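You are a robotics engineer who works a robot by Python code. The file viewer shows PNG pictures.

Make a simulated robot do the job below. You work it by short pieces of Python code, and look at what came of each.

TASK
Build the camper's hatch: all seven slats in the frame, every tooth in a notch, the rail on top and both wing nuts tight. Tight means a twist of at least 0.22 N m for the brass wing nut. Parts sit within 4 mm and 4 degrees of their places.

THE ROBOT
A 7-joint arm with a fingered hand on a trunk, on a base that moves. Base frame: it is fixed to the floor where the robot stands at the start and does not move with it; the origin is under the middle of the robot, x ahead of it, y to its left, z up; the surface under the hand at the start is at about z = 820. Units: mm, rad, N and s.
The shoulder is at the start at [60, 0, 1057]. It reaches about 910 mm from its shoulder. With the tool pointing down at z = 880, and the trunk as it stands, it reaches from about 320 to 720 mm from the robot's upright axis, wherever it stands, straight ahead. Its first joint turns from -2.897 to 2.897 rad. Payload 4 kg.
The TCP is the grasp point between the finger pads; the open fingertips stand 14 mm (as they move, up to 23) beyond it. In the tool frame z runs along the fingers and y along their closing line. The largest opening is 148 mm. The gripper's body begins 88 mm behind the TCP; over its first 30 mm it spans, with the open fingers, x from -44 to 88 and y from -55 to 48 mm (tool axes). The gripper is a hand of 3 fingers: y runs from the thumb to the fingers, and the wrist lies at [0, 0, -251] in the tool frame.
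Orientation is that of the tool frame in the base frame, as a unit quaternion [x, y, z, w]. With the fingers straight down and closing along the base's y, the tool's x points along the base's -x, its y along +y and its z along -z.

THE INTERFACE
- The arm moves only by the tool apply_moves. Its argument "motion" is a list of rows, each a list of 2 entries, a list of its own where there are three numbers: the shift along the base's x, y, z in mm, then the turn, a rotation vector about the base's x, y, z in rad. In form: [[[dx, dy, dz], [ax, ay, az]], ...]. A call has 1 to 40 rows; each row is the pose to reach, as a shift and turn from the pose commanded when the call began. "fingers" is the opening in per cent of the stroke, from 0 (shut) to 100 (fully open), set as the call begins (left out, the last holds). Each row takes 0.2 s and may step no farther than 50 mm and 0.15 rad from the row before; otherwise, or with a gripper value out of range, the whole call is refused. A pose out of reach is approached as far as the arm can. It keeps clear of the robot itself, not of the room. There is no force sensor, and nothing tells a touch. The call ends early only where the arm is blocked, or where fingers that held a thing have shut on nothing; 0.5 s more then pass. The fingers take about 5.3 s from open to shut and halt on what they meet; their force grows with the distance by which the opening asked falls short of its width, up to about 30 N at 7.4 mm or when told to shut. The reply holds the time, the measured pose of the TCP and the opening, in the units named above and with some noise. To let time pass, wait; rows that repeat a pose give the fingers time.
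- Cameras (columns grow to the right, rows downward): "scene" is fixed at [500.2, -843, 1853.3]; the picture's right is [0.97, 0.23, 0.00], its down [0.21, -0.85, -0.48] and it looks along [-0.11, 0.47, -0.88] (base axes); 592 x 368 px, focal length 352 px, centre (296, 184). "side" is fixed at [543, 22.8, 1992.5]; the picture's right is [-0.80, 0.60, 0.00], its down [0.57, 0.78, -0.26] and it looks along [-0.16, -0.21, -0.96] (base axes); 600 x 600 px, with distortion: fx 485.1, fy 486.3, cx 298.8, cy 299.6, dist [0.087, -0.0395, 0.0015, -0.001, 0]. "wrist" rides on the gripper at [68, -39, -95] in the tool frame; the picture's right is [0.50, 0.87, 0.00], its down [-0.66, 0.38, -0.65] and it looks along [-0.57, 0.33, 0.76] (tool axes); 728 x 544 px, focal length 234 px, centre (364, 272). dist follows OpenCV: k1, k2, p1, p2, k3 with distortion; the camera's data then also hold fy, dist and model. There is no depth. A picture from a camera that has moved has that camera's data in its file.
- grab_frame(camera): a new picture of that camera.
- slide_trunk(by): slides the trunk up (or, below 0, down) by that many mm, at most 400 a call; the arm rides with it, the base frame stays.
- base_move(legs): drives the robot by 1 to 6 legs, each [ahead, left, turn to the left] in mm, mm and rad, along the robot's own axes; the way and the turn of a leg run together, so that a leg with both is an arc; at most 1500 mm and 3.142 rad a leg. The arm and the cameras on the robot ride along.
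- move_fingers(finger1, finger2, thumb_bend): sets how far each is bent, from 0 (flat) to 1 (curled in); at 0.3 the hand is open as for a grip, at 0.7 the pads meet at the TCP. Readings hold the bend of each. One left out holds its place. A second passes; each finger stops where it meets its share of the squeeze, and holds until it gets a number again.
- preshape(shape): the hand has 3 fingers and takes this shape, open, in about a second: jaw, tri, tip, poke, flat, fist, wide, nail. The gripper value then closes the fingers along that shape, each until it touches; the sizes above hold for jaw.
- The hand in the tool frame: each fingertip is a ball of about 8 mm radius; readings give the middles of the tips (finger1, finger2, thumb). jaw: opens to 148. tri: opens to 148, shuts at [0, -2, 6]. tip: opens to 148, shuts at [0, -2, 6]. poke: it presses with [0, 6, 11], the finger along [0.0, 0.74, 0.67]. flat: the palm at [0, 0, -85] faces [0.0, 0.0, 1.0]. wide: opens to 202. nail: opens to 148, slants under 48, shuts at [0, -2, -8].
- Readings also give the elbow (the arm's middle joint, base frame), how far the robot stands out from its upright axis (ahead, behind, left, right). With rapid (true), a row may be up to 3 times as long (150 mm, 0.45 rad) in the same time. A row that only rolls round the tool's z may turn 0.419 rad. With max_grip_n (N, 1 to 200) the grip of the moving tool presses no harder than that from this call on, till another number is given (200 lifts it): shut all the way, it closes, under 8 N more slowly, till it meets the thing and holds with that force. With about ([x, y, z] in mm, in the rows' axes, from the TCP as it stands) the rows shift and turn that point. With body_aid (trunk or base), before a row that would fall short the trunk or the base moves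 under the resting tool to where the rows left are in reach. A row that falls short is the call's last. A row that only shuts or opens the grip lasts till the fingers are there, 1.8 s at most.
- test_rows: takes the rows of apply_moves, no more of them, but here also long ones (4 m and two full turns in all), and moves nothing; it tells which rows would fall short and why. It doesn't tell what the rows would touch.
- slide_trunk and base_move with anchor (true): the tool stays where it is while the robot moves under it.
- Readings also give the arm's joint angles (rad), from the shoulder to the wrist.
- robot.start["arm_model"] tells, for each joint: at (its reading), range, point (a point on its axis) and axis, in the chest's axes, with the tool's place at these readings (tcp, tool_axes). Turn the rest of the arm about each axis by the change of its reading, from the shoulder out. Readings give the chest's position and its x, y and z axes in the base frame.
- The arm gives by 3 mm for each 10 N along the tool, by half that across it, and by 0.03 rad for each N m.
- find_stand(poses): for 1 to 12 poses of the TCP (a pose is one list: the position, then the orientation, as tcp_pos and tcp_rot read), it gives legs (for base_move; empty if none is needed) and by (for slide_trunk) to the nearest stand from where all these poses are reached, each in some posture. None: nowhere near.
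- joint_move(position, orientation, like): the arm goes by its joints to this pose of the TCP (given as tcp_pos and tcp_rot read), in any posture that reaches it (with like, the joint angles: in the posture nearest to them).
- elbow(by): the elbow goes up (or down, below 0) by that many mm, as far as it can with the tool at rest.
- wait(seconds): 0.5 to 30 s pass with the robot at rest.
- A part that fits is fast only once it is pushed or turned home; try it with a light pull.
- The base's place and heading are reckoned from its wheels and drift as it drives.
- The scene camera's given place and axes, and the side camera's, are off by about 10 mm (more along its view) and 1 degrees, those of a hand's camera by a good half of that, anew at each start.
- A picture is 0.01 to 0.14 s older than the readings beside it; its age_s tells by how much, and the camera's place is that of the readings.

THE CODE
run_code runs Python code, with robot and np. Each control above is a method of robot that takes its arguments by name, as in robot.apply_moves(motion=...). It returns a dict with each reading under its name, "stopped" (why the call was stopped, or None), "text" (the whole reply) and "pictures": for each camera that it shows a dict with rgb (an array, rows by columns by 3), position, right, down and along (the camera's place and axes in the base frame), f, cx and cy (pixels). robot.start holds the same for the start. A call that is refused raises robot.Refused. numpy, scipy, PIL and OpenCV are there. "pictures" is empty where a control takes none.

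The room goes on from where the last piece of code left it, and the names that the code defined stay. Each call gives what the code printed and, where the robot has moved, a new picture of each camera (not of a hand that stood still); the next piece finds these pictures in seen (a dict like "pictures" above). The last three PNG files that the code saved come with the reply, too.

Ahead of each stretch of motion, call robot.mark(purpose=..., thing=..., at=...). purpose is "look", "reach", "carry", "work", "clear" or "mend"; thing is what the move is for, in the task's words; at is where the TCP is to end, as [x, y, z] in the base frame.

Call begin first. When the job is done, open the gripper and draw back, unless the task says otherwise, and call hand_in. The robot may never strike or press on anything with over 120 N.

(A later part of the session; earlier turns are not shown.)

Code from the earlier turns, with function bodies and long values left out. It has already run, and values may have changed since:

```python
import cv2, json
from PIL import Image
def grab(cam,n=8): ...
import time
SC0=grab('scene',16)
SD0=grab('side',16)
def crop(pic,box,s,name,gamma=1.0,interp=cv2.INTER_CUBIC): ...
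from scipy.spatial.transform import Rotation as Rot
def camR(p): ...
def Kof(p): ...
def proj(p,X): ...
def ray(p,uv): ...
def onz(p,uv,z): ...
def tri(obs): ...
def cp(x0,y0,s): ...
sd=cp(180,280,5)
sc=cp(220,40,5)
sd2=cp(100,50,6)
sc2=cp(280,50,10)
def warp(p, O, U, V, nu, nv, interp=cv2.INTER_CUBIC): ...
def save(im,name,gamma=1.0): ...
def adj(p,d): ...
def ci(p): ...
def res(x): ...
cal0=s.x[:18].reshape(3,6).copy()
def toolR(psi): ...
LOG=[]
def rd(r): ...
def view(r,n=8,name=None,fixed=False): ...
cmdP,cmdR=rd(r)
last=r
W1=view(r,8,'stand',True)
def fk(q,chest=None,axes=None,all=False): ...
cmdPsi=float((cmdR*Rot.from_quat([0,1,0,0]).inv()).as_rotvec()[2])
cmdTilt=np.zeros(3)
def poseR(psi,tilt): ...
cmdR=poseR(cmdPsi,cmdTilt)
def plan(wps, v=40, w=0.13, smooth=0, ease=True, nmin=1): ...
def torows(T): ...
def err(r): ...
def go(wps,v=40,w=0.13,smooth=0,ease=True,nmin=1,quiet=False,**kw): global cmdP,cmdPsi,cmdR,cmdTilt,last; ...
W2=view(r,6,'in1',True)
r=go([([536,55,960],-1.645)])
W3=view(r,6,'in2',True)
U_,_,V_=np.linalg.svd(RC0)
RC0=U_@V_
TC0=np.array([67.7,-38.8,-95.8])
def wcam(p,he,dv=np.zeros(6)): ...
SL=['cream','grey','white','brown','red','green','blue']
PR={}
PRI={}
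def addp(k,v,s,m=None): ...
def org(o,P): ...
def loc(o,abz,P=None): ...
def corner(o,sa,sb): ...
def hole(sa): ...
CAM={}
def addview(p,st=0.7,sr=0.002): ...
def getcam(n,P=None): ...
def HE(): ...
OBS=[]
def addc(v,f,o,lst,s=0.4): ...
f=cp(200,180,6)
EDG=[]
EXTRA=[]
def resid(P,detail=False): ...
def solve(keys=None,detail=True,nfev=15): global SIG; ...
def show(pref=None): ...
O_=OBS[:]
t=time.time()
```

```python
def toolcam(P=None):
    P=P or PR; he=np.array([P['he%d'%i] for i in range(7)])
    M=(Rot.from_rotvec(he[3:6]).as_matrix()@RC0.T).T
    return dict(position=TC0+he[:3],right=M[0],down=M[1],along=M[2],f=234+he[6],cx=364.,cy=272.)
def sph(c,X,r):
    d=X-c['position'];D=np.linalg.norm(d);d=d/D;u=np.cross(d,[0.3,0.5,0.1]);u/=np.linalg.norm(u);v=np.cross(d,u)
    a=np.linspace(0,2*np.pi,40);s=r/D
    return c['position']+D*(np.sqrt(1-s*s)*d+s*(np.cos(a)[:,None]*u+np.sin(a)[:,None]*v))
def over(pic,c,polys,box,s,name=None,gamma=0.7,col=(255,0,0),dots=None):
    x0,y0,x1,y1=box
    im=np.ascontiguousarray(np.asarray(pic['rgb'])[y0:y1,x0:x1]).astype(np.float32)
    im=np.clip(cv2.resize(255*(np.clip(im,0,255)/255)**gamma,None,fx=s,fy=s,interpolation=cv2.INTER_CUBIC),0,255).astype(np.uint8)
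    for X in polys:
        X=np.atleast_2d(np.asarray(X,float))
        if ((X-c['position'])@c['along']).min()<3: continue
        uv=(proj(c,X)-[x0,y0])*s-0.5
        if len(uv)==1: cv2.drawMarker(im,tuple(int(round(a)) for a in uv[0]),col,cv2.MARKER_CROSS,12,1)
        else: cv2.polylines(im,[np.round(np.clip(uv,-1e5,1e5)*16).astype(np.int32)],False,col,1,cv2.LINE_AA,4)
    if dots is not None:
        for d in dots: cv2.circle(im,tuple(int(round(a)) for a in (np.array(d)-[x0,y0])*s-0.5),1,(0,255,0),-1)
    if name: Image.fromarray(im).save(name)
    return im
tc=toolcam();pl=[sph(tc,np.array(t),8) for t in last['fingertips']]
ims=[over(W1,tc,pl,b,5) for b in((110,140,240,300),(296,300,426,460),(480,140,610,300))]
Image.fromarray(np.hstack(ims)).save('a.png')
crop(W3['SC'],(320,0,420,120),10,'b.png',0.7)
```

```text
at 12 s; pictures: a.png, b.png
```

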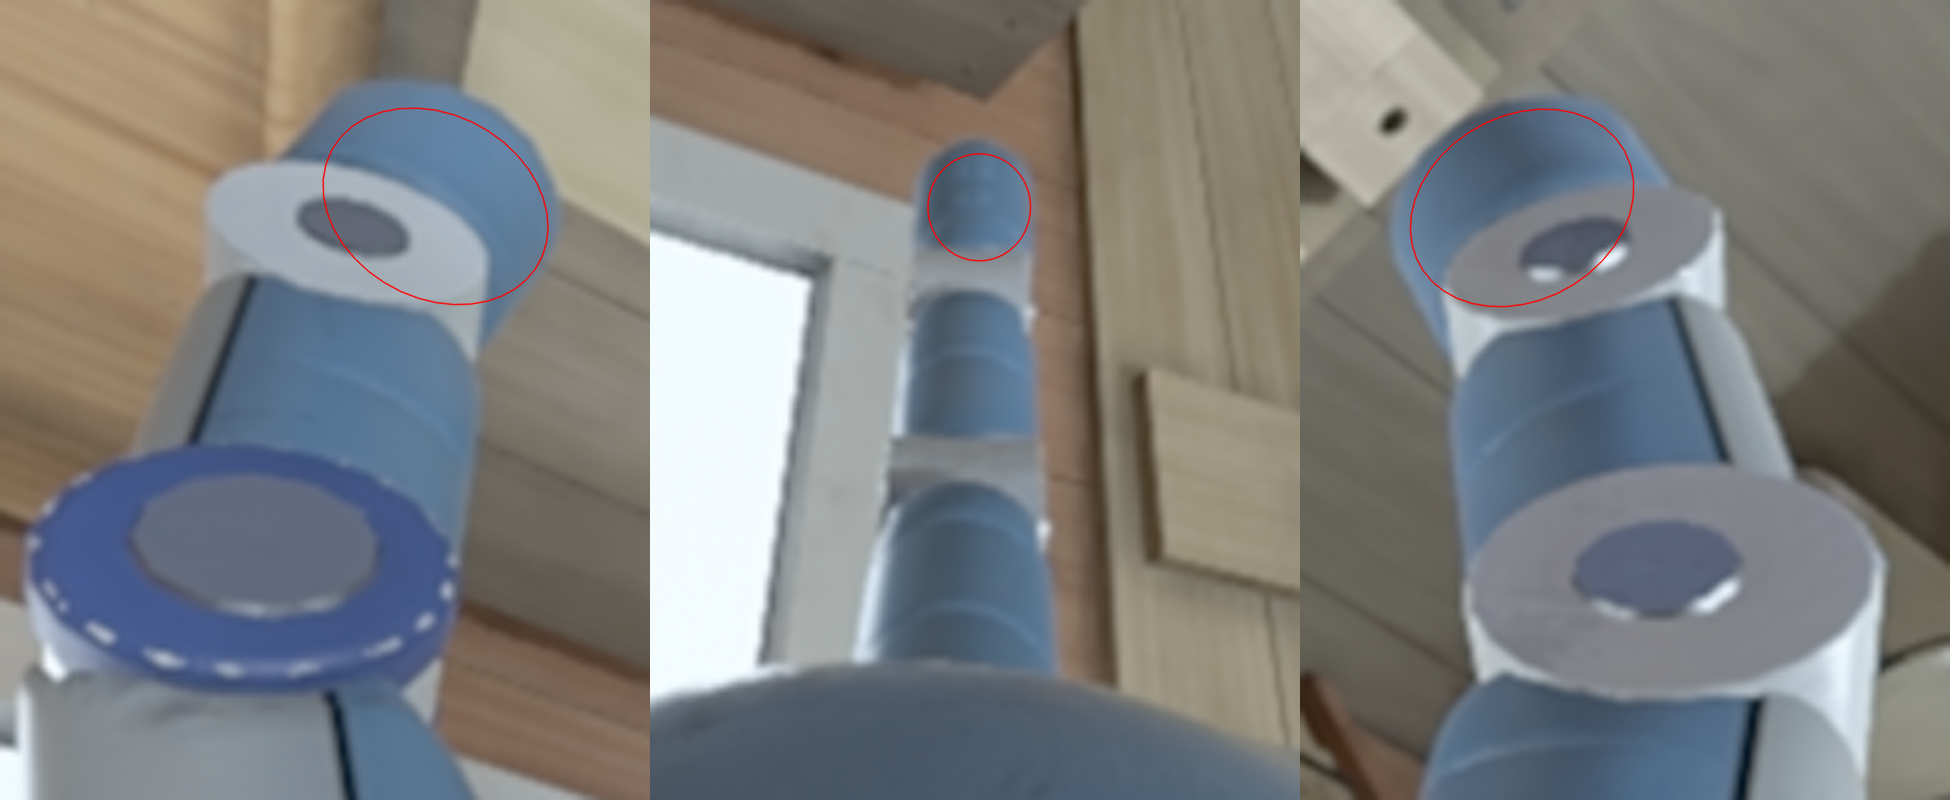

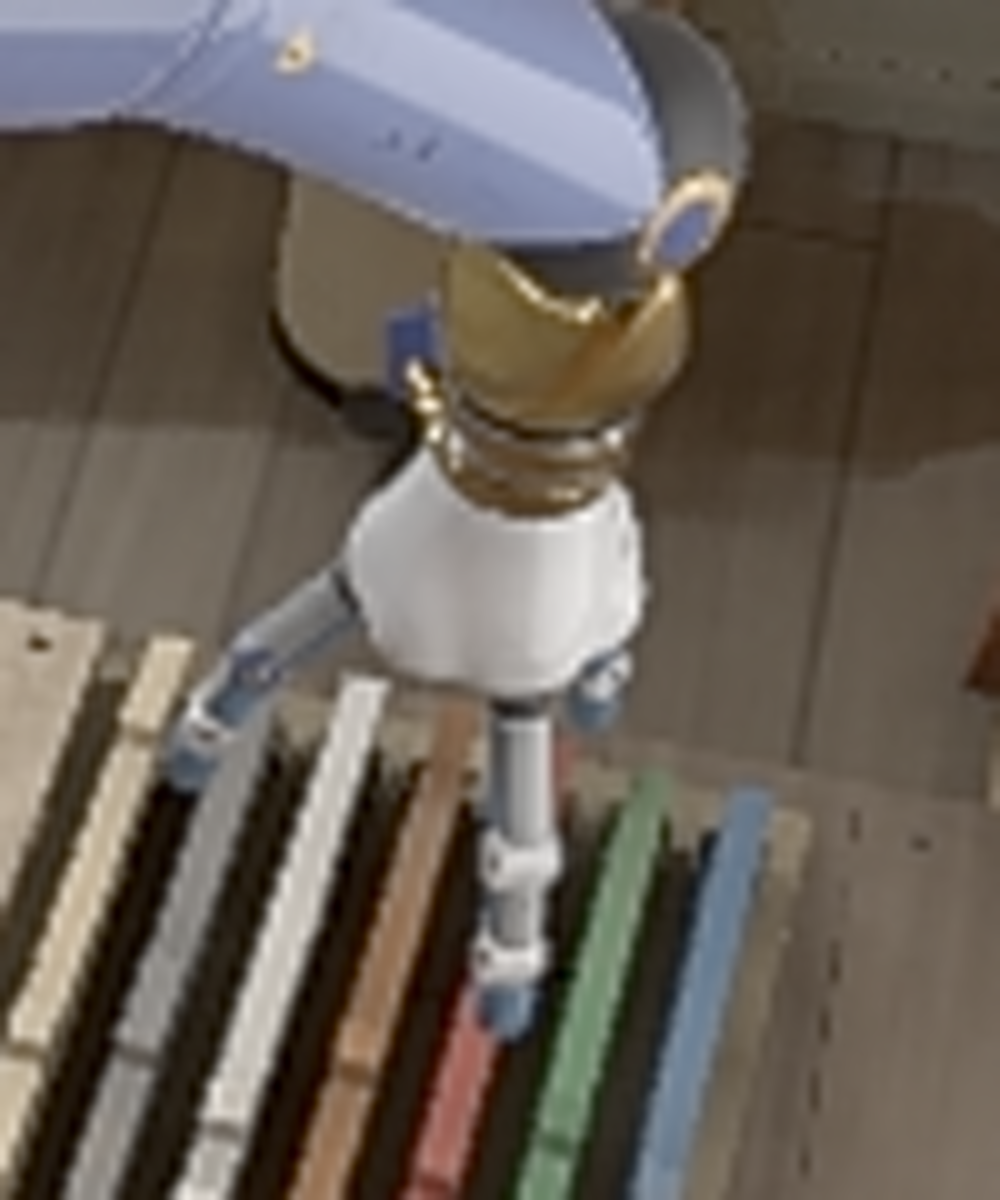

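```python
from scipy.ndimage import map_coordinates, gaussian_filter1d
addp('rt',9.2,1)
def addtip(tip,uvs,s=0.5):
    tip=np.array(tip,float);uvs=np.array(uvs,float)
    def fn(P):
        c=toolcam(P);d=np.c_[(uvs[:,0]-364)/c['f'],(uvs[:,1]-272)/c['f'],np.ones(len(uvs))]@np.array([c['right'],c['down'],c['along']]);d/=np.linalg.norm(d,axis=1)[:,None]
        return (np.linalg.norm(np.cross(d,tip-c['position']),axis=1)-P['rt'])/s
    EXTRA.append(fn)
ft=last['fingertips']
f=cp(110,140,5);addtip(ft[2],[f(*q) for q in[(392,80),(450,86),(505,114),(545,160),(561,210),(545,258)]])
f=cp(296-130,300,5);addtip(ft[1],[f(*q) for q in[(916,200),(930,158),(975,138),(1020,158),(1034,200)]])
f=cp(480-260,140,5);addtip(ft[0],[f(*q) for q in[(1392,230),(1405,175),(1450,122),(1500,99),(1555,94),(1610,108)]])
solve();show(('he','rt','rack','brown','L','T'))
print([fn(PR).round(1) for fn in EXTRA])
MASK_OPEN=np.zeros((544,728),np.uint8)
for pl_ in ([(145,185),(175,150),(215,155),(227,185),(210,215),(207,290),(245,430),(335,425),(345,322),(377,322),(382,425),(455,435),(510,270),(493,180),(520,153),(555,155),(572,190),(602,250),(590,470),(620,544),(80,544),(110,480),(108,250)],):
    cv2.fillPoly(MASK_OPEN,[np.array(pl_,np.int32)],1)
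for p in (W1,W2,W3): p['mask']=MASK_OPEN
def findedge(pic,c,A,B,rng=2.0,minc=6,step=1.5,mask=None):
    A=np.asarray(A,float);B=np.asarray(B,float)
    X=A+np.linspace(0,1,400)[:,None]*(B-A); X=X[(X-c['position'])@c['along']>5]
    if len(X)<3: return np.zeros((0,2)),np.zeros(0)
    uv=proj(c,X);H,W=pic['rgb'].shape[:2]
    ok=(uv[:,0]>4)&(uv[:,0]<W-4)&(uv[:,1]>4)&(uv[:,1]<H-4); uv=uv[ok]
    if len(uv)<3: return np.zeros((0,2)),np.zeros(0)
    sl=np.r_[0,np.cumsum(np.linalg.norm(np.diff(uv,axis=0),axis=1))];n=max(3,int(sl[-1]/step))
    t=(uv[-1]-uv[0]);t/=np.linalg.norm(t);nr=np.array([-t[1],t[0]])
    uv=np.array([np.interp(np.linspace(0,sl[-1],n),sl,uv[:,k]) for k in(0,1)]).T
    m=pic.get('mask') if mask is None else mask
    if m is not None: uv=uv[m[uv[:,1].astype(int),uv[:,0].astype(int)]==0]
    if len(uv)<3: return np.zeros((0,2)),np.zeros(0)
    o=np.arange(-rng-2,rng+2.01,0.1);G=uv[:,None]+o[None,:,None]*nr-0.5
    pr=cv2.remap(np.asarray(pic['rgb'],np.float32),G[...,0].astype(np.float32),G[...,1].astype(np.float32),cv2.INTER_CUBIC)
    g=np.linalg.norm(gaussian_filter1d(pr,6,axis=1,order=1),axis=2)*10
    g=g[:,20:-20];o=o[20:-20];k=g.argmax(1);ok=(k>0)&(k<len(o)-1)&(g.max(1)>minc)
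    if ok.mean()<0.5: return np.zeros((0,2)),np.zeros(0)
    return (uv+o[k][:,None]*nr)[ok],o[k][ok]
def normed(p,uv): return cv2.undistortPoints(np.asarray(uv,float).reshape(-1,1,2),Kof(p),np.asarray(p.get('dist',np.zeros(5)),float)).reshape(-1,2)
DOTS={}
def fitline(nn,f):
    keep=np.ones(len(nn),bool)
    for it in range(4):
        m=nn[keep].mean(0);d=np.linalg.svd(nn[keep]-m,full_matrices=False)[2];e=np.abs((nn-m)@d[1])*f
        keep=e<max(0.15,2.5*np.median(e))
    t=(nn[keep]-m)@d[0]
    return m,d[0],t,keep,np.sqrt((e[keep]**2).mean())
def addedge(v,fa,fb,label,rng=2.0,s=0.25,minc=6):
    p=CAM[v];uv,_=findedge(p,getcam(v),fa(PR),fb(PR),rng,minc)
    if len(uv)<3: return
    m,d,t,keep,rms=fitline(normed(p,uv),p['f'])
    if rms>0.45: return
    nn=np.array([m+d*t.min()*.8,m+d*t.max()*.8]) if np.ptp(t)*p['f']>20 else m[None]
    EDG.append((v,fa,fb,nn,s,label));DOTS.setdefault(v,[]).extend(uv[keep])
def pt(o,sa,da,sb,db,dz=0):
    d={'rail':('RL','RW'),'board':('BL','BW')}.get(o,('L','T'))
    return lambda P: loc(o,[sa*P[d[0]]/2+da,sb*P[d[1]]/2+db,dz],P)
TEETH={'cream':[(86,106),(245,265)],'grey':[(97,144)],'white':[(22,42),(70,90)],'brown':[(110,130)],'red':[(75,95)],'green':[(41,61),(110,130)],'blue':[(42,108)]}
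def rackedges(v,objs,rng=2.0):
    for o in objs:
        if o in TEETH:
            b=[-6]+[x for t in TEETH[o] for x in t]+[306];segs=[(b[i]+12,b[i+1]-12) for i in range(0,len(b),2) if b[i+1]-b[i]>45]
            for a0,a1 in segs:
                for sb in(-1,1): addedge(v,pt(o,0,a0-150,sb,0),pt(o,0,a1-150,sb,0),(o,'long',sb,a0),rng)
        else:
            for sb in(-1,1):
                if o=='board': addedge(v,pt(o,-1,5,sb,0),pt(o,-1,60,sb,0),(o,'long',sb),rng)
                else: addedge(v,pt(o,-1,5,sb,0),pt(o,1,-5,sb,0),(o,'long',sb),rng)
        for sa in(-1,1): addedge(v,pt(o,sa,0,-1,3),pt(o,sa,0,1,-3),(o,'end',sa),rng)
def clearv(v): EDG[:]=[e for e in EDG if e[0]!=v];DOTS[v]=[]
for v in('stand','in1','in2'): clearv(v);rackedges(v,SL+['rail'],1.5)
OBS[:]=[(v,fn,uv,0.7,l) for v,fn,uv,s,l in OBS]
solve();show()
def toprect(o): return np.array([corner(o,a,b)(PR) for a,b in[(-1,-1),(-1,1),(1,1),(1,-1),(-1,-1)]])
over(W3,getcam('in2'),[toprect(o) for o in SL+['rail','board']],(100,0,680,380),2.6,'a.png')
```

```text
chi2 110.8 n 167 it 2
pt stand ('cream', 1, 1) [-0.39 -0.91]
pt stand ('grey', 1, -1) [1.02 0.56]
pt in1 ('grey', 1, 1) [-1.12  0.53]
pt in2 ('cream', -1, 1) [-1.    0.04]
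brown.x=533.6(0.7), brown.y=53.4(0.7), brown.z=868.7(1.4), brown.th=-0.0000(0.0013), rack.th=-0.0636(0.0026), L=302.7(1.3), T=14.0(0.1), he0=1.1(0.4), he1=2.3(0.5), he2=-1.6(0.6), he3=0.0095(0.0024), he4=-0.0092(0.0022), he5=-0.0076(0.0022), he6=-0.1(0.4), rt=9.1(0.2)
[array([ 0. , -0.1, -0.1, -0.2, -0.2, -0.7]), array([0.2, 0.6, 0.3, 0.7, 0.4]), array([-0. , -0.2, -0.1, -0.4, -0.6,  0.3])]
chi2 207.5 n 346 it 3
pt stand ('grey', 1, -1) [1.62 0.97]
pt stand ('grey', 1, 1) [0.09 1.6 ]
pt in1 ('grey', 1, -1) [ 0.61 -1.61]
pt in1 ('grey', 1, 1) [-1.07  1.63]
edge stand ('cream', 'long', -1, 118) [-0.54 -0.81]
cream.x=420.5(0.6), cream.y=60.9(0.6), cream.z=866.2(1.3), cream.th=-0.0002(0.0011), grey.x=458.3(0.6), grey.y=58.7(0.6), grey.z=864.2(1.3), grey.th=-0.0001(0.0010), white.x=495.9(0.6), white.y=56.0(0.6), white.z=868.8(1.3), white.th=0.0000(0.0011), brown.x=533.9(0.6), brown.y=53.7(0.6), brown.z=868.0(1.3), brown.th=0.0001(0.0009), red.x=571.6(0.7), red.y=51.4(0.7), red.z=862.1(1.4), red.th=0.0001(0.0009), green.x=609.5(0.8), green.y=48.7(0.6), green.z=857.7(1.4), green.th=-0.0001(0.0010), blue.x=646.9(1.0), blue.y=46.2(0.7), blue.z=860.0(1.4), blue.th=0.0003(0.0011), rack.th=-0.0647(0.0026), L=304.9(1.2), T=15.5(0.1), rail.x=367.8(0.7), rail.y=47.2(0.9), rail.z=850.0(1.4), rail.th=0.0001(0.0013), RL=368.3(1.9), RW=45.0(0.2), HS=333.7(2.0), board.x=501.3(5.0), board.y=6.6(4.1), board.z=828.9(21.3), board.th=-0.0000(0.0005), BL=455.0(27.2), BW=337.6(21.5), he0=0.8(0.4), he1=2.4(0.4), he2=-2.0(0.6), he3=0.0101(0.0019), he4=-0.0063(0.0017), he5=-0.0078(0.0022), he6=-0.1(0.4), stand.d0=0.2(0.5), stand.d1=-0.1(0.6), stand.d2=-0.1(0.6), stand.d3=0.0008(0.0017), stand.d4=-0.0008(0.0017), stand.d5=0.0006(0.0012), in1.d0=0.0(0.5), in1.d1=0.0(0.5), in1.d2=0.0(0.4), in1.d3=-0.0002(0.0015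), in1.d4=0.0004(0.0014), in1.d5=-0.0009(0.0012), in2.d0=-0.2(0.5), in2.d1=0.1(0.6), in2.d2=0.0(0.6), in2.d3=0.0017(0.0016), in2.d4=0.0011(0.0017), in2.d5=0.0002(0.0012), rt=9.0(0.2)
at 12 s; pictures: a.png
```

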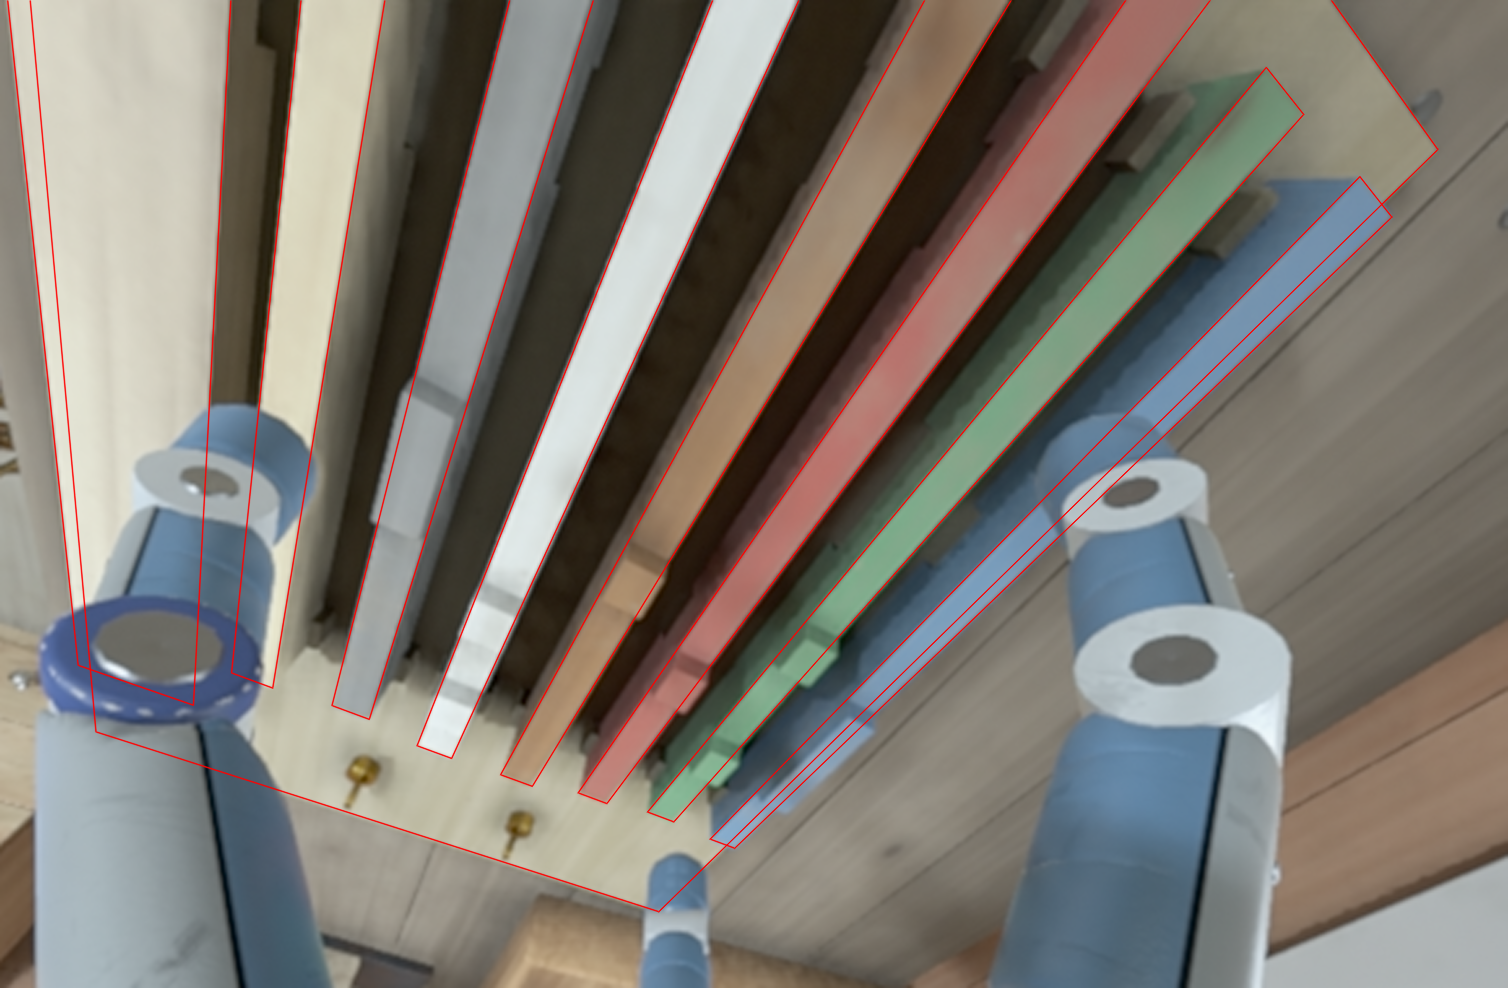

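```python
GAM=2.2
def findedge(pic,c,A,B,rng=2.0,minc=6,step=1.5,mask=None):
    A=np.asarray(A,float);B=np.asarray(B,float);Z=(np.zeros((0,2)),np.zeros(0))
    X=A+np.linspace(0,1,400)[:,None]*(B-A); X=X[(X-c['position'])@c['along']>5]
    if len(X)<3: return Z
    uv=proj(c,X);H,W=pic['rgb'].shape[:2]
    ok=(uv[:,0]>4)&(uv[:,0]<W-4)&(uv[:,1]>4)&(uv[:,1]<H-4); uv=uv[ok]
    if len(uv)<3: return Z
    sl=np.r_[0,np.cumsum(np.linalg.norm(np.diff(uv,axis=0),axis=1))];n=max(4,int(sl[-1]/step))
    t=(uv[-1]-uv[0]);t/=np.linalg.norm(t);nr=np.array([-t[1],t[0]])
    uv=np.array([np.interp(np.linspace(0,sl[-1],n),sl,uv[:,k]) for k in(0,1)]).T
    m=pic.get('mask') if mask is None else mask
    if m is not None: uv=uv[m[uv[:,1].astype(int),uv[:,0].astype(int)]==0]
    if len(uv)<3: return Z
    o=np.arange(-rng-2,rng+2.01,0.05);G=uv[:,None]+o[None,:,None]*nr-0.5
    lin=(np.asarray(pic['rgb'],np.float32)/255)**GAM
    pr=cv2.remap(lin,G[...,0].astype(np.float32),G[...,1].astype(np.float32),cv2.INTER_CUBIC)
    g=np.linalg.norm(gaussian_filter1d(pr,12,axis=1,order=1),axis=2)[:,40:-40]
    g2=np.linalg.norm(gaussian_filter1d(255*np.clip(pr,0,1)**(1/GAM),12,axis=1,order=1),axis=2)[:,40:-40]*20
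    o=o[40:-40];k=g.argmax(1);ok=(k>0)&(k<len(o)-1)&(g2.max(1)>minc)
    if ok.mean()<0.5: return Z
    return (uv+o[k][:,None]*nr)[ok],o[k][ok]
for GAM in (1.6,3,2.2):
    for v in('stand','in1','in2'): clearv(v);rackedges(v,SL+['rail'],1.5)
    solve();show(('he','rt','rack','brown','L','T','R'))
crop(W1['SD'],(110,58,160,108),20,'a.png',0.8)
crop(W1['SD'],(175,190,225,240),20,'b.png',0.8)
crop(W1['SC'],(225,270,300,340),16,'c.png',0.7)
```

```text
chi2 160.5 n 359 it 2
pt stand ('grey', 1, -1) [1.78 1.13]
pt stand ('grey', 1, 1) [0.42 1.59]
edge stand ('brown', 'end', 1) [-0.79]
brown.x=533.7(0.6), brown.y=53.6(0.6), brown.z=868.0(1.3), brown.th=0.0001(0.0009), rack.th=-0.0645(0.0026), L=305.3(1.2), T=15.0(0.1), RL=367.8(1.8), RW=44.7(0.2), he0=0.8(0.4), he1=2.5(0.4), he2=-2.0(0.5), he3=0.0112(0.0019), he4=-0.0064(0.0017), he5=-0.0075(0.0022), he6=-0.2(0.4), rt=9.0(0.2)
chi2 132.8 n 360 it 2
pt stand ('grey', 1, -1) [1.71 1.25]
edge stand ('grey', 'end', 1) [-1.37]
edge stand ('brown', 'end', 1) [-0.67]
brown.x=533.6(0.6), brown.y=53.6(0.6), brown.z=868.2(1.3), brown.th=0.0000(0.0009), rack.th=-0.0644(0.0026), L=305.2(1.2), T=14.5(0.1), RL=367.7(1.8), RW=44.4(0.2), he0=0.8(0.4), he1=2.5(0.4), he2=-1.8(0.5), he3=0.0105(0.0019), he4=-0.0068(0.0017), he5=-0.0076(0.0022), he6=-0.3(0.4), rt=9.0(0.2)
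chi2 127.8 n 358 it 1
pt stand ('grey', 1, -1) [1.71 1.16]
edge stand ('brown', 'end', 1) [-0.81]
brown.x=533.6(0.6), brown.y=53.6(0.6), brown.z=868.1(1.3), brown.th=0.0001(0.0009), rack.th=-0.0645(0.0026), L=305.2(1.2), T=14.8(0.1), RL=367.7(1.8), RW=44.6(0.2), he0=0.8(0.4), he1=2.5(0.4), he2=-1.9(0.5), he3=0.0107(0.0019), he4=-0.0066(0.0017), he5=-0.0076(0.0022), he6=-0.2(0.4), rt=9.0(0.2)
at 12 s; pictures: a.png, b.png, c.png
```

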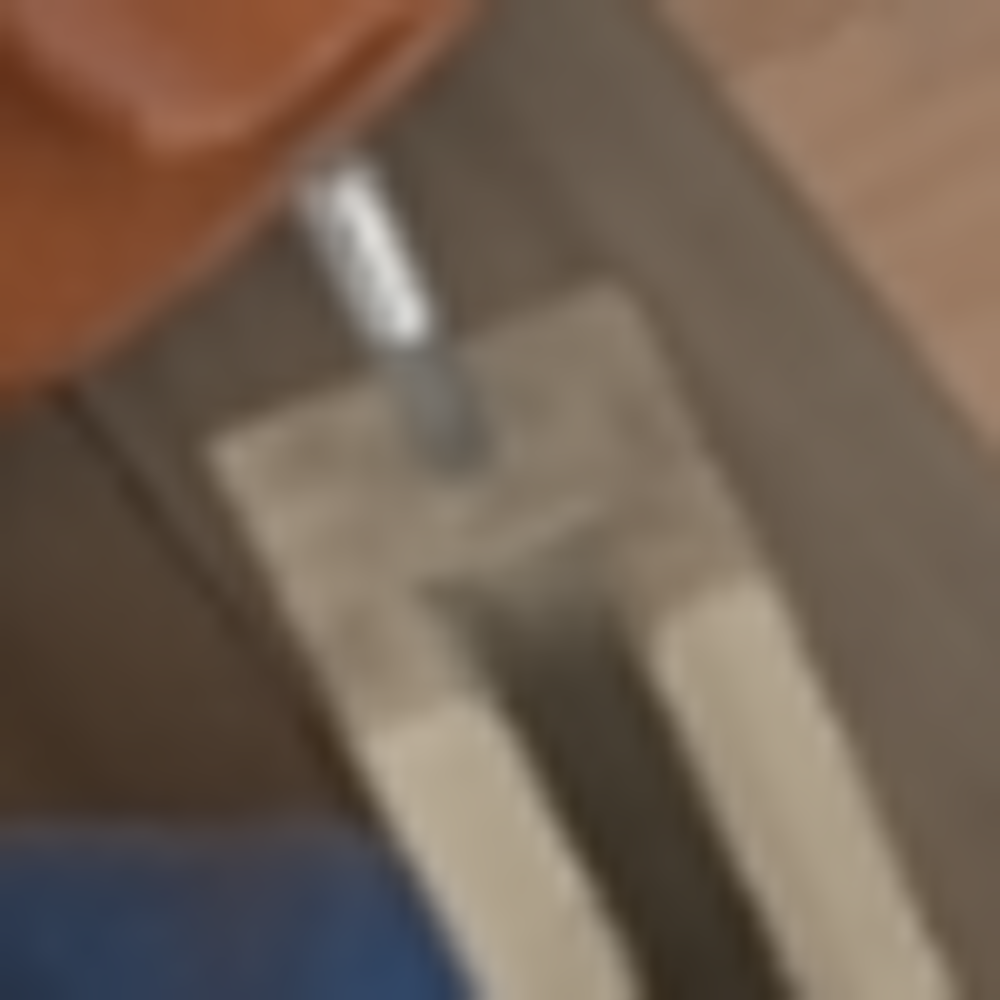

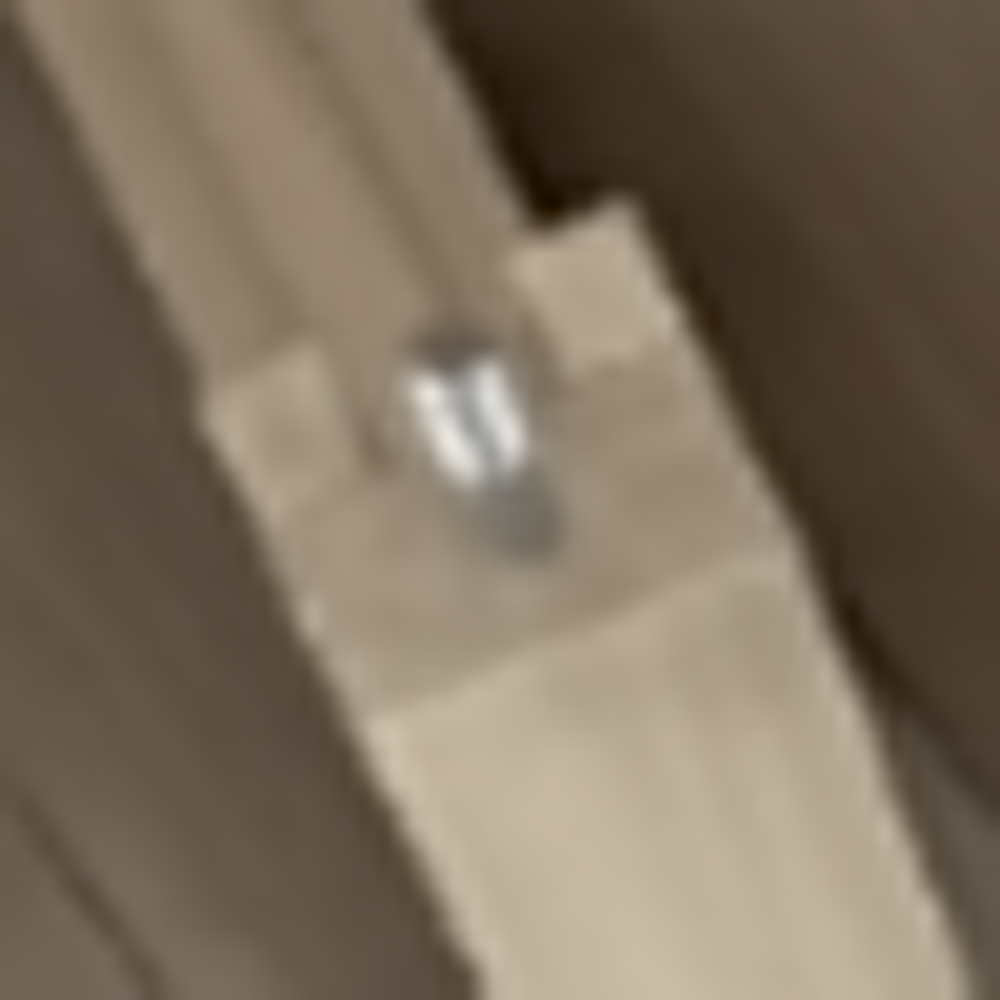

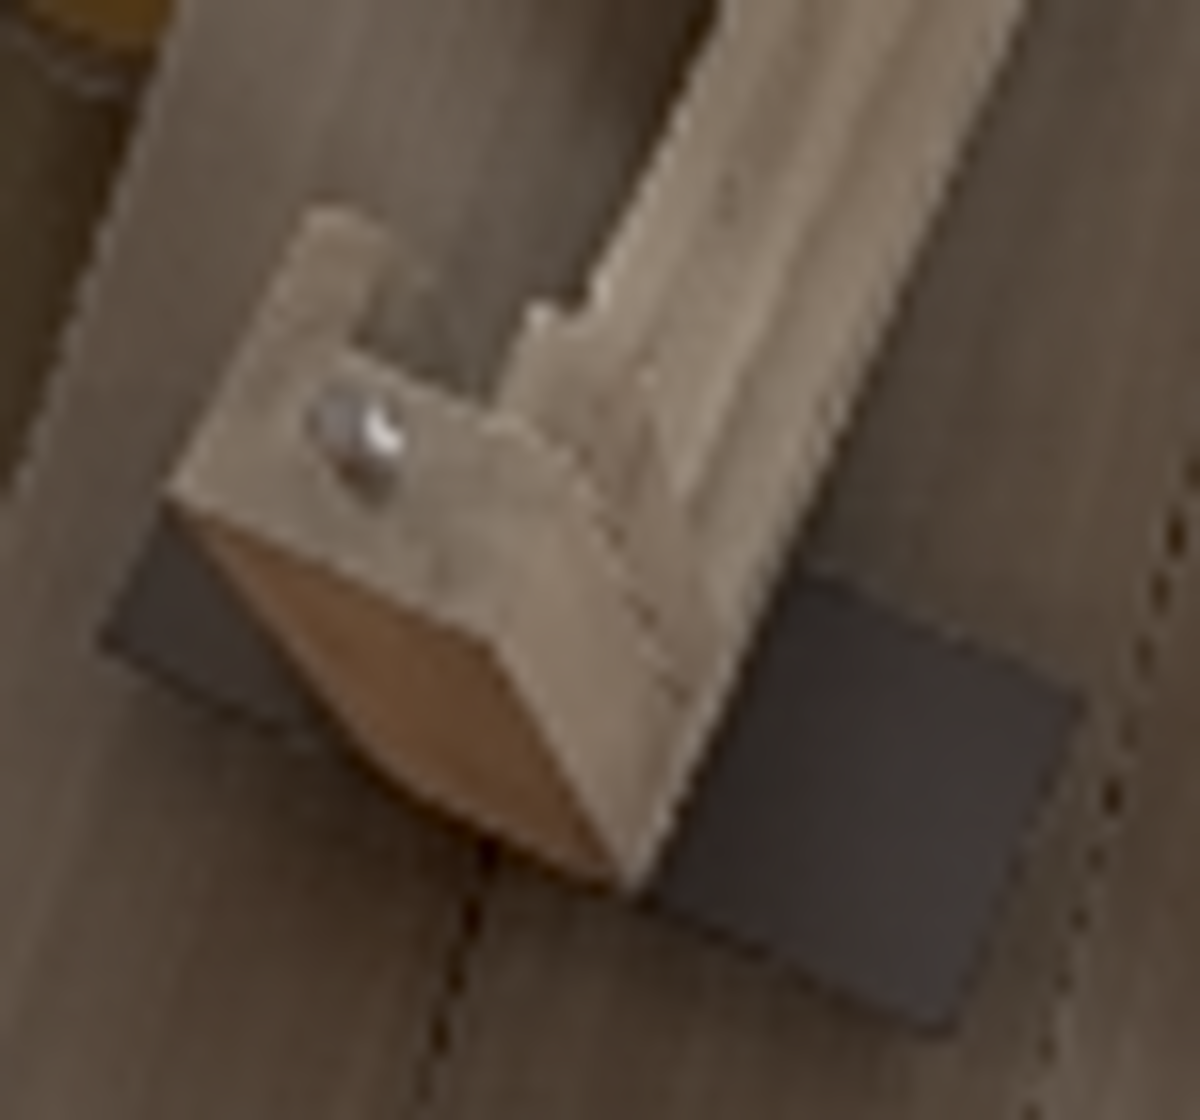

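```python
CAM['side']=SD0;CAM['scene']=SC0
m=np.zeros((600,600),np.uint8);cv2.fillPoly(m,[np.array([(288,338),(330,325),(380,290),(400,350),(388,390),(345,420),(325,420),(315,446),(298,440),(303,408),(294,385)],np.int32)],1);SD0['mask']=m
for n,d in(('side',cal0[1]),('scene',cal0[2])):
    for i in range(6): addp('%s.d%d'%(n,i),d[i],12 if i<3 else 0.02,0)
for k,v,s in [('frame.x',421,30),('frame.y',-573,30),('frame.z',1115,40),('frame.th',-0.17,.1),('FL',368,20),('FI',280,20),('FG',310,20),('FW',44,10),('GW',20,5),('SH',38,20),('zb',850,20),('zf',826,10),('FO',185,20),('FN',130,20),('FB',80,20)]: addp(k,v,s)
def fp(a,b,z=None,da=0,db=0,dz=0):
    # a=(coef,param), b=(coef,param), z: None top, or param
    def fn(P):
        zz=0 if z is None else (P['SH'] if z=='SH' else P[z]-P['frame.z'])
        return loc('frame',[a[0]*P[a[1]]+da,b[0]*P[b[1]]+db,zz+dz],P)
    return fn
def ob(v,fn,uv,s=0.5,l=''): OBS.append((v,fn,np.array(uv,float),s,l))
f=cp(110,58,20)
for a,b,z,q in [((-.5,'FL'),(.5,'FW'),None,(205,445)),((-.5,'FL'),(-.5,'FW'),None,(618,278)),((-.5,'FI'),(.5,'FW'),None,(362,740)),((-.5,'FI'),(-.5,'FW'),None,(770,575)),((-.5,'FI'),(.5,'GW'),None,(480,692)),((-.5,'FI'),(-.5,'GW'),None,(655,622)),((-.5,'FG'),(.5,'GW'),None,(415,585)),((-.5,'HS'),(0,'GW'),'SH',(328,170))]: ob('side',fp(a,b,z),f(*q),.5,(a,b,z))
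f=cp(175,190,20)
for a,b,z,q in [((.5,'FI'),(.5,'FW'),None,(200,395)),((.5,'FI'),(-.5,'FW'),None,(632,203)),((.5,'FL'),(.5,'FW'),None,(362,722)),((.5,'FL'),(-.5,'FW'),None,(795,540)),((.5,'FI'),(.5,'GW'),None,(320,342)),((.5,'FI'),(-.5,'GW'),None,(510,258)),((.5,'HS'),(0,'GW'),'SH',(447,360))]: ob('side',fp(a,b,z),f(*q),.5,(a,b,z))
f=cp(225,270,16)
for a,b,z,q in [((-.5,'FL'),(-.5,'FW'),None,(168,492)),((-.5,'FL'),(.5,'FW'),None,(490,640)),((-.5,'FI'),(-.5,'FW'),None,(318,200)),((-.5,'FI'),(.5,'GW'),None,(538,300)),((-.5,'FG'),(-.5,'GW'),None,(345,345)),((-.5,'FG'),(.5,'GW'),None,(490,410)),((-.5,'HS'),(0,'GW'),'SH',(342,418)),((-1,'FO'),(-1,'FB'),'zf',(92,645)),((-1,'FO'),(1,'FB'),'zf',(948,1035)),((-1,'FN'),(1,'FB'),'zf',(1088,698))]: ob('scene',fp(a,b,z),f(*q),.5,(a,b,z))
f=cp(270,150,14)
for a,b,z,q in [((.5,'FL'),(-.5,'FW'),None,(482,147)),((.5,'FL'),(.5,'FW'),None,(720,240)),((.5,'FI'),(-.5,'FW'),None,(390,328)),((.5,'FI'),(.5,'FW'),None,(628,420)),((.5,'FI'),(-.5,'GW'),None,(458,352)),((.5,'FI'),(.5,'GW'),None,(558,395)),((.5,'FG'),(-.5,'GW'),None,(492,288)),((.5,'FG'),(.5,'GW'),None,(590,326)),((.5,'HS'),(0,'GW'),'SH',(585,125)),((1,'FO'),(-1,'FB'),'zf',(203,725)),((1,'FO'),(1,'FB'),'zf',(848,988)),((1,'FN'),(1,'FB'),'zf',(755,1208)),((1,'FN'),(-1,'FB'),'zf',(88,937))]: ob('scene',fp(a,b,z),f(*q),.5,(a,b,z))
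for a,b,q in [((1,'FO'),(-1,'FB'),(922,1237)),((1,'FO'),(1,'FB'),(577,1394)),((1,'FN'),(-1,'FB'),(862,1120)),((1,'FN'),(1,'FB'),(517,1280)),((-1,'FO'),(-1,'FB'),(571,553)),((-1,'FO'),(1,'FB'),(237,695)),((-1,'FN'),(-1,'FB'),(628,660)),((-1,'FN'),(1,'FB'),(290,803))]: ob('side',fp(a,b,'zf'),sd2(*q),.5,(a,b))
ob('side',hole(-1),sd(716,270),.3,'hA');ob('side',hole(1),sd(1137,906),.3,'hB');ob('scene',hole(-1),sc2(184,805),.3,'hA');ob('scene',hole(1),sc2(440,143),.3,'hB')
addc('side',sd,'board',[(666,85),(63,460),(1222,918),(586,1380)],.6);addc('scene',sc,'board',[(305,568),(792,700),None,(906,208)],.6)
ob('in1',fp((1,'FO'),(-1,'FB'),'zf'),(49,158.5),1,'ft');ob('in1',fp((1,'FN'),(-1,'FB'),'zf'),(11,163.5),1.5,'ft');ob('in2',fp((1,'FO'),(1,'FB'),'zf'),cp(200,180,6)(400,1172),.6,'ft')
O_=OBS[:];OBS[:]=[(v,fn,uv,s*10,l) for v,fn,uv,s,l in O_];solve([k for k in PR if k.startswith(('side','scene','frame','F','G','SH','z','board','B'))],detail=False);OBS[:]=O_
solve();show(('side','scene','frame','F','G','SH','z','board','B','H','L','R'))
def framepolys():
    pl=[]
    for s in(-1,1):
        L,I,G,W,g=[PR[k]/2 for k in('FL','FI','FG','FW','GW')]
        o=[(L,-W),(L,W),(I,W),(I,g),(G,g),(G,-g),(I,-g),(I,-W),(L,-W)]
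        pl.append(loc('frame',[(s*a,b,0) for a,b in o]))
        for a,b in [o[i] for i in(0,1,2,3,6,7)]: pl.append(loc('frame',[(s*a,b,0),(s*a,b,PR['zb']-PR['frame.z'])]))
        pl.append(loc('frame',[(s*PR['HS']/2,0,0),(s*PR['HS']/2,0,PR['SH'])]))
        pl.append(loc('frame',[(s*PR[a],b*PR['FB'],PR['zf']-PR['frame.z']) for a,b in[('FO',1),('FO',-1),('FN',-1),('FN',1),('FO',1)]]))
    pl.append(loc('frame',[(a*I,b*W,PR['zb']-PR['frame.z']) for a,b in[(1,1),(1,-1),(-1,-1),(-1,1),(1,1)]]))
    return pl
over(SD0,getcam('side'),framepolys(),(100,50,280,300),6,'a.png');over(SC0,getcam('scene'),framepolys(),(225,150,345,340),8,'b.png');
```

```text
chi2 43.1 n 478 it 1
chi2 155.9 n 478 it 2
pt stand ('grey', 1, -1) [1.69 1.14]
edge stand ('brown', 'end', 1) [-0.82]
L=305.6(1.1), RL=368.9(1.6), RW=44.6(0.2), HS=335.1(1.5), board.x=501.7(0.8), board.y=6.1(0.7), board.z=826.8(1.8), board.th=0.0000(0.0005), BL=457.9(2.2), BW=339.8(1.8), side.d0=-4.4(2.0), side.d1=-6.9(2.6), side.d2=-7.5(4.0), side.d3=0.0088(0.0021), side.d4=0.0020(0.0016), side.d5=0.0028(0.0027), scene.d0=4.9(2.8), scene.d1=2.1(4.4), scene.d2=-3.0(3.8), scene.d3=-0.0153(0.0018), scene.d4=-0.0216(0.0019), scene.d5=0.0020(0.0029), frame.x=422.8(1.7), frame.y=-575.9(2.8), frame.z=1115.2(1.5), frame.th=-0.1643(0.0029), FL=358.5(1.9), FI=280.5(1.5), FG=309.2(1.8), FW=44.7(0.6), GW=19.5(0.6), SH=38.9(1.0), zb=850.0(20.0), zf=826.2(1.7), FO=179.3(1.0), FN=120.9(0.8), FB=79.5(0.5)
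at 12 s; pictures: a.png, b.png
```

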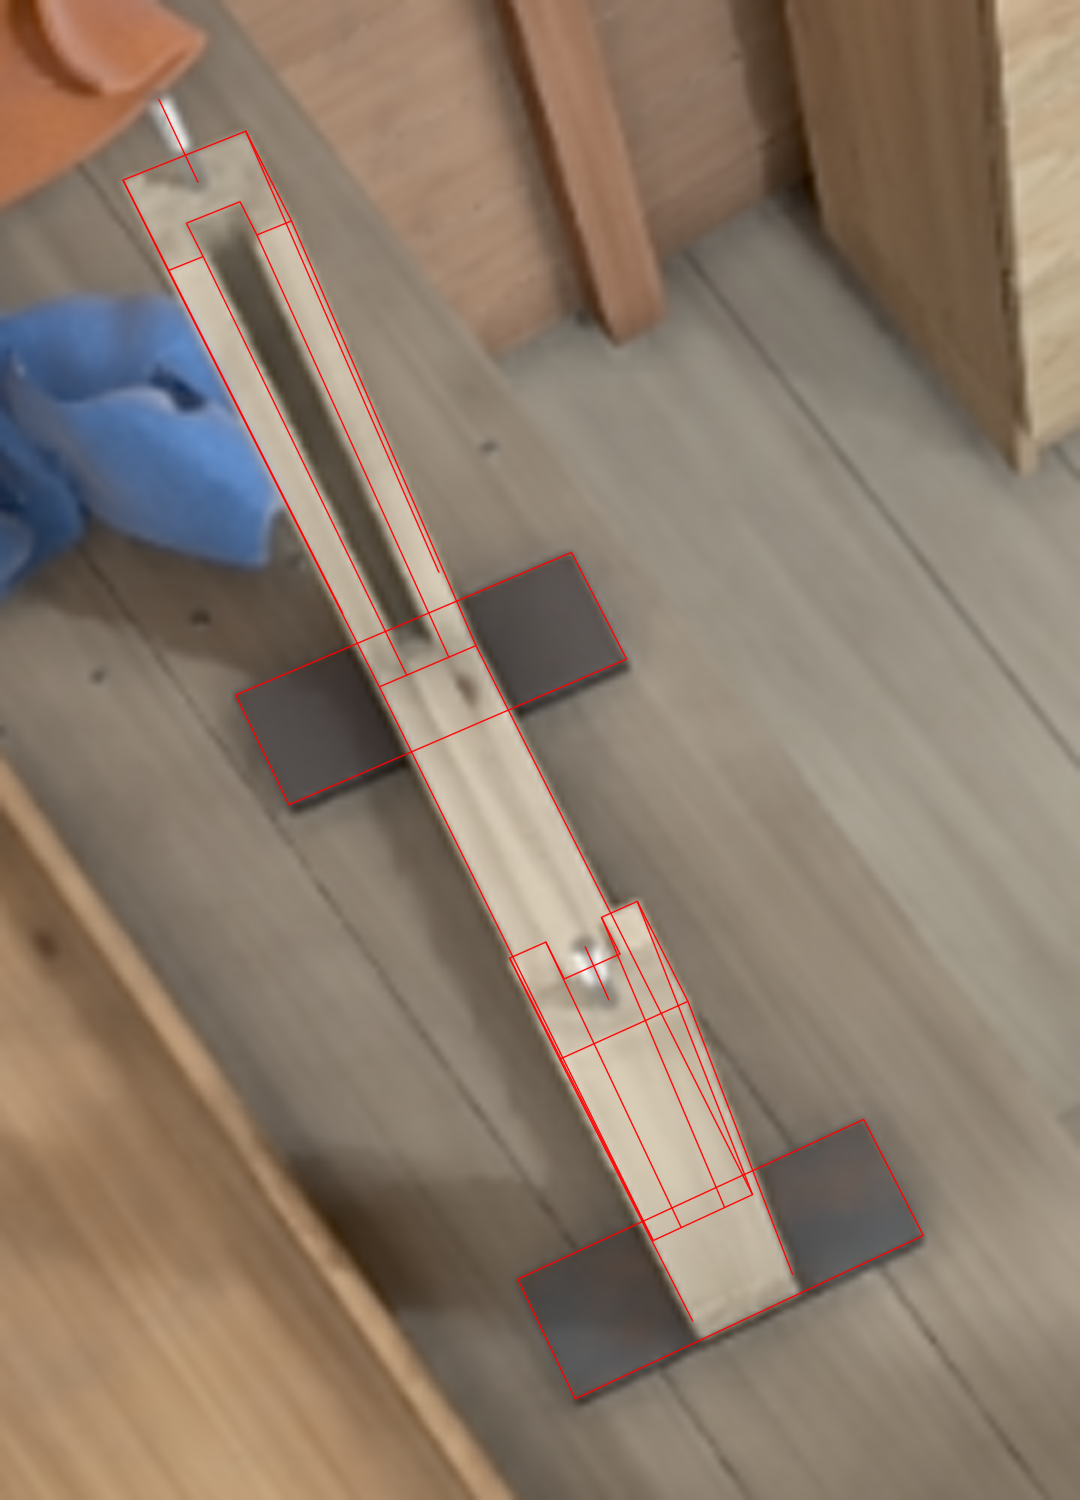

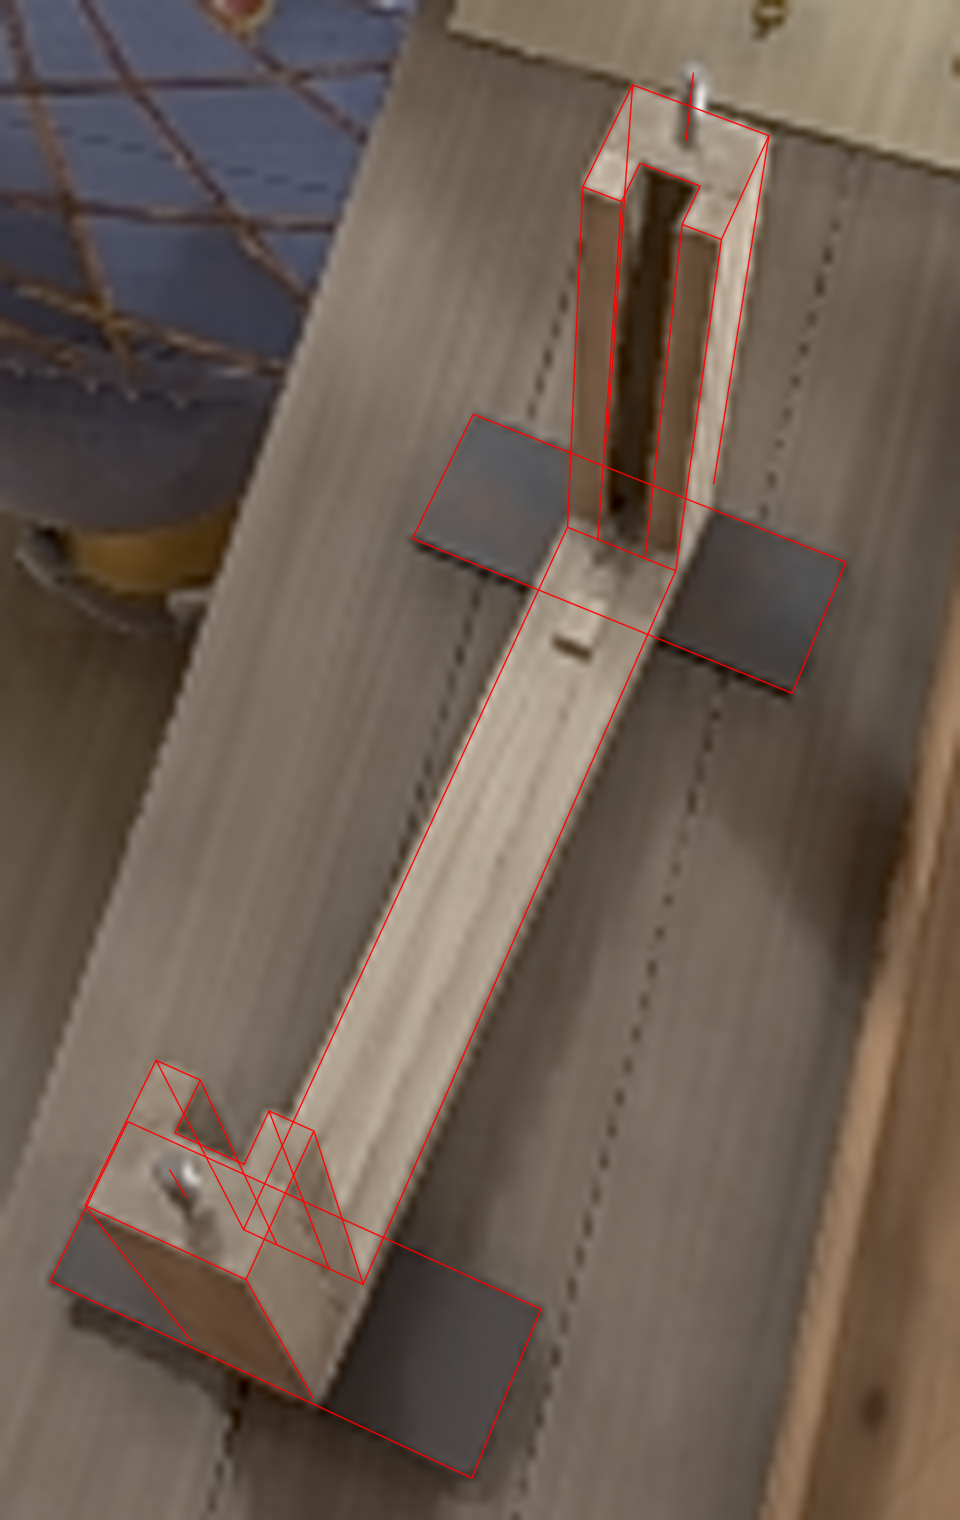

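```python
def frameedges_fixed(v):
    for s in(-1,1):
        for sb in(-1,1):
            addedge(v,fp((s,'FO'),(sb,'FB'),'zf',-5*s),fp((s,'FN'),(sb,'FB'),'zf',5*s),('footend',s,sb),1.5,.3,4)
    for sb in(-1,1):
        a0,a1=((-130,-10) if v=='side' else (-50,110))
        if v=='side' or sb<0: addedge(v,fp((0,'FI'),(.5*sb,'FW'),'zb',a0),fp((0,'FI'),(.5*sb,'FW'),'zb',a1),('sill',sb),1.5,.6 if v=='side' and sb>0 else .3)
    vert=[(-.5,'FI',-.5),(.5,'FL',-.5)] if v=='side' else [(.5,'FI',-.5),(.5,'FI',.5),(.5,'FL',.5),(-.5,'FL',.5),(-.5,'FL',-.5)]
    for a,k,b in vert: addedge(v,fp((a,k),(b,'FW'),None,0,0,-10),fp((a,k),(b,'FW'),None,0,0,-240),('vert',a,k,b),1.5,.3,4)
    if v=='side':
        addedge(v,fp((-.5,'FL'),(-.5,'FW'),None,4),fp((-.5,'FI'),(-.5,'FW'),None,-4),'t1',1.5,.3)
        addedge(v,fp((.5,'FL'),(-.5,'FW'),None,-4),fp((.5,'FI'),(-.5,'FW'),None,4),'t2',1.5,.3)
        addedge(v,fp((.5,'FL'),(-.4,'FW')),fp((.5,'FL'),(.4,'FW')),'t3',1.5,.3,3)
        for sb in(-1,1):
            addedge(v,fp((-.5,'FL'),(.15*sb,'FW')),fp((-.5,'FL'),(.43*sb,'FW')),'t4',1.5,.3,3)
            addedge(v,fp((-.5,'FI'),(.28*sb,'FW')),fp((-.5,'FI'),(.43*sb,'FW')),'t5',1.5,.3,3)
    else:
        addedge(v,fp((-.5,'FL'),(-.4,'FW')),fp((-.5,'FL'),(.4,'FW')),'t3',1.5,.3,3)
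        addedge(v,fp((-.5,'FL'),(-.5,'FW'),None,4),fp((-.5,'FI'),(-.5,'FW'),None,-4),'t1',1.5,.3,3)
        addedge(v,fp((.5,'FL'),(-.5,'FW'),None,-4),fp((.5,'FI'),(-.5,'FW'),None,4),'t2',1.5,.3)
        addedge(v,fp((.5,'FG'),(-.3,'GW')),fp((.5,'FG'),(.3,'GW')),'t6',1.5,.3,3)
        for sb in(-1,1):
            addedge(v,fp((.5,'FI'),(.28*sb,'FW')),fp((.5,'FI'),(.43*sb,'FW')),'t5',1.5,.3,3)
            addedge(v,fp((.5,'FI'),(.25*sb,'FW'),'zb'),fp((.5,'FI'),(.43*sb,'FW'),'zb'),'b5',1.5,.3,3)
for v in('side','scene'):
    clearv(v);rackedges(v,SL+['rail'],1.2);frameedges_fixed(v)
t=time.time();solve();show(('rack','brown','frame','F','G','SH','z','board','B','H','L','R','T','he'));print(time.time()-t)
def toloc(o,X): c,M=org(o,PR); return (np.asarray(X)-c)@M.T
print('sill tooth',toloc('frame',onz(getcam('scene'),[cp(270,150,14)(372,1130),cp(270,150,14)(398,1042)],PR['zb']+4)))
def sideface(v,o,sb,a0=-190,a1=190,z0=15,z1=-50,s=4,pic=None,c=None):
    cc,M=org(o,PR);Wd=PR['RW' if o=='rail' else 'T']/2
    c=dict(c or getcam(v))
    im=warp(c,loc(o,[a0,sb*Wd,z0]),M[0]/s,[0,0,-1/3],(a1-a0)*s,(z0-z1)*3)
    g=np.clip(255*(np.clip(im,0,255)/255)**0.5,0,255).astype(np.uint8).copy();H=g.shape[0]
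    for t in range(a0,a1+1,10):
        cv2.line(g,((t-a0)*s,H-8),((t-a0)*s,H if t%50 else H-20),(255,255,0),1)
        if t%50==0: cv2.putText(g,str(t),((t-a0)*s-12,H-22),0,0.45,(255,0,0),1)
    cv2.putText(g,o+' '+str(v),(5,15),0,0.6,(255,0,255),2);return g
Image.fromarray(np.vstack([sideface('in2','cream',1),sideface('in2','rail',1),sideface('in1','rail',1),sideface('side','rail',1),sideface('in2','grey',1),sideface('in1','brown',-1),sideface('in1','blue',-1)])).save('a.png')
```

```text
chi2 195.5 n 638 it 2
pt stand ('grey', 1, -1) [1.68 1.15]
edge stand ('brown', 'end', 1) [-0.8]
brown.x=533.7(0.6), brown.y=53.7(0.5), brown.z=867.6(1.2), brown.th=-0.0001(0.0008), rack.th=-0.0648(0.0025), L=305.7(1.1), T=14.8(0.1), RL=368.8(1.4), RW=44.7(0.2), HS=334.1(1.3), board.x=501.1(0.7), board.y=6.0(0.7), board.z=828.2(1.6), board.th=0.0001(0.0005), BL=456.3(1.9), BW=338.4(1.5), he0=0.8(0.3), he1=2.5(0.4), he2=-2.0(0.5), he3=0.0111(0.0016), he4=-0.0063(0.0016), he5=-0.0072(0.0021), he6=-0.2(0.4), frame.x=423.1(1.6), frame.y=-574.0(2.2), frame.z=1115.5(1.1), frame.th=-0.1639(0.0026), FL=357.3(1.4), FI=279.7(1.2), FG=308.5(1.5), FW=44.6(0.4), GW=19.4(0.6), SH=38.6(1.0), zb=858.2(2.6), zf=827.3(1.5), FO=178.7(0.8), FN=120.5(0.7), FB=79.8(0.4)
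3.5836260318756104
sill tooth [[  92.76462531   -0.39538278 -253.29877308]
 [ 113.18154415   -3.0740665  -253.29877308]]
at 12 s; pictures: a.png
```

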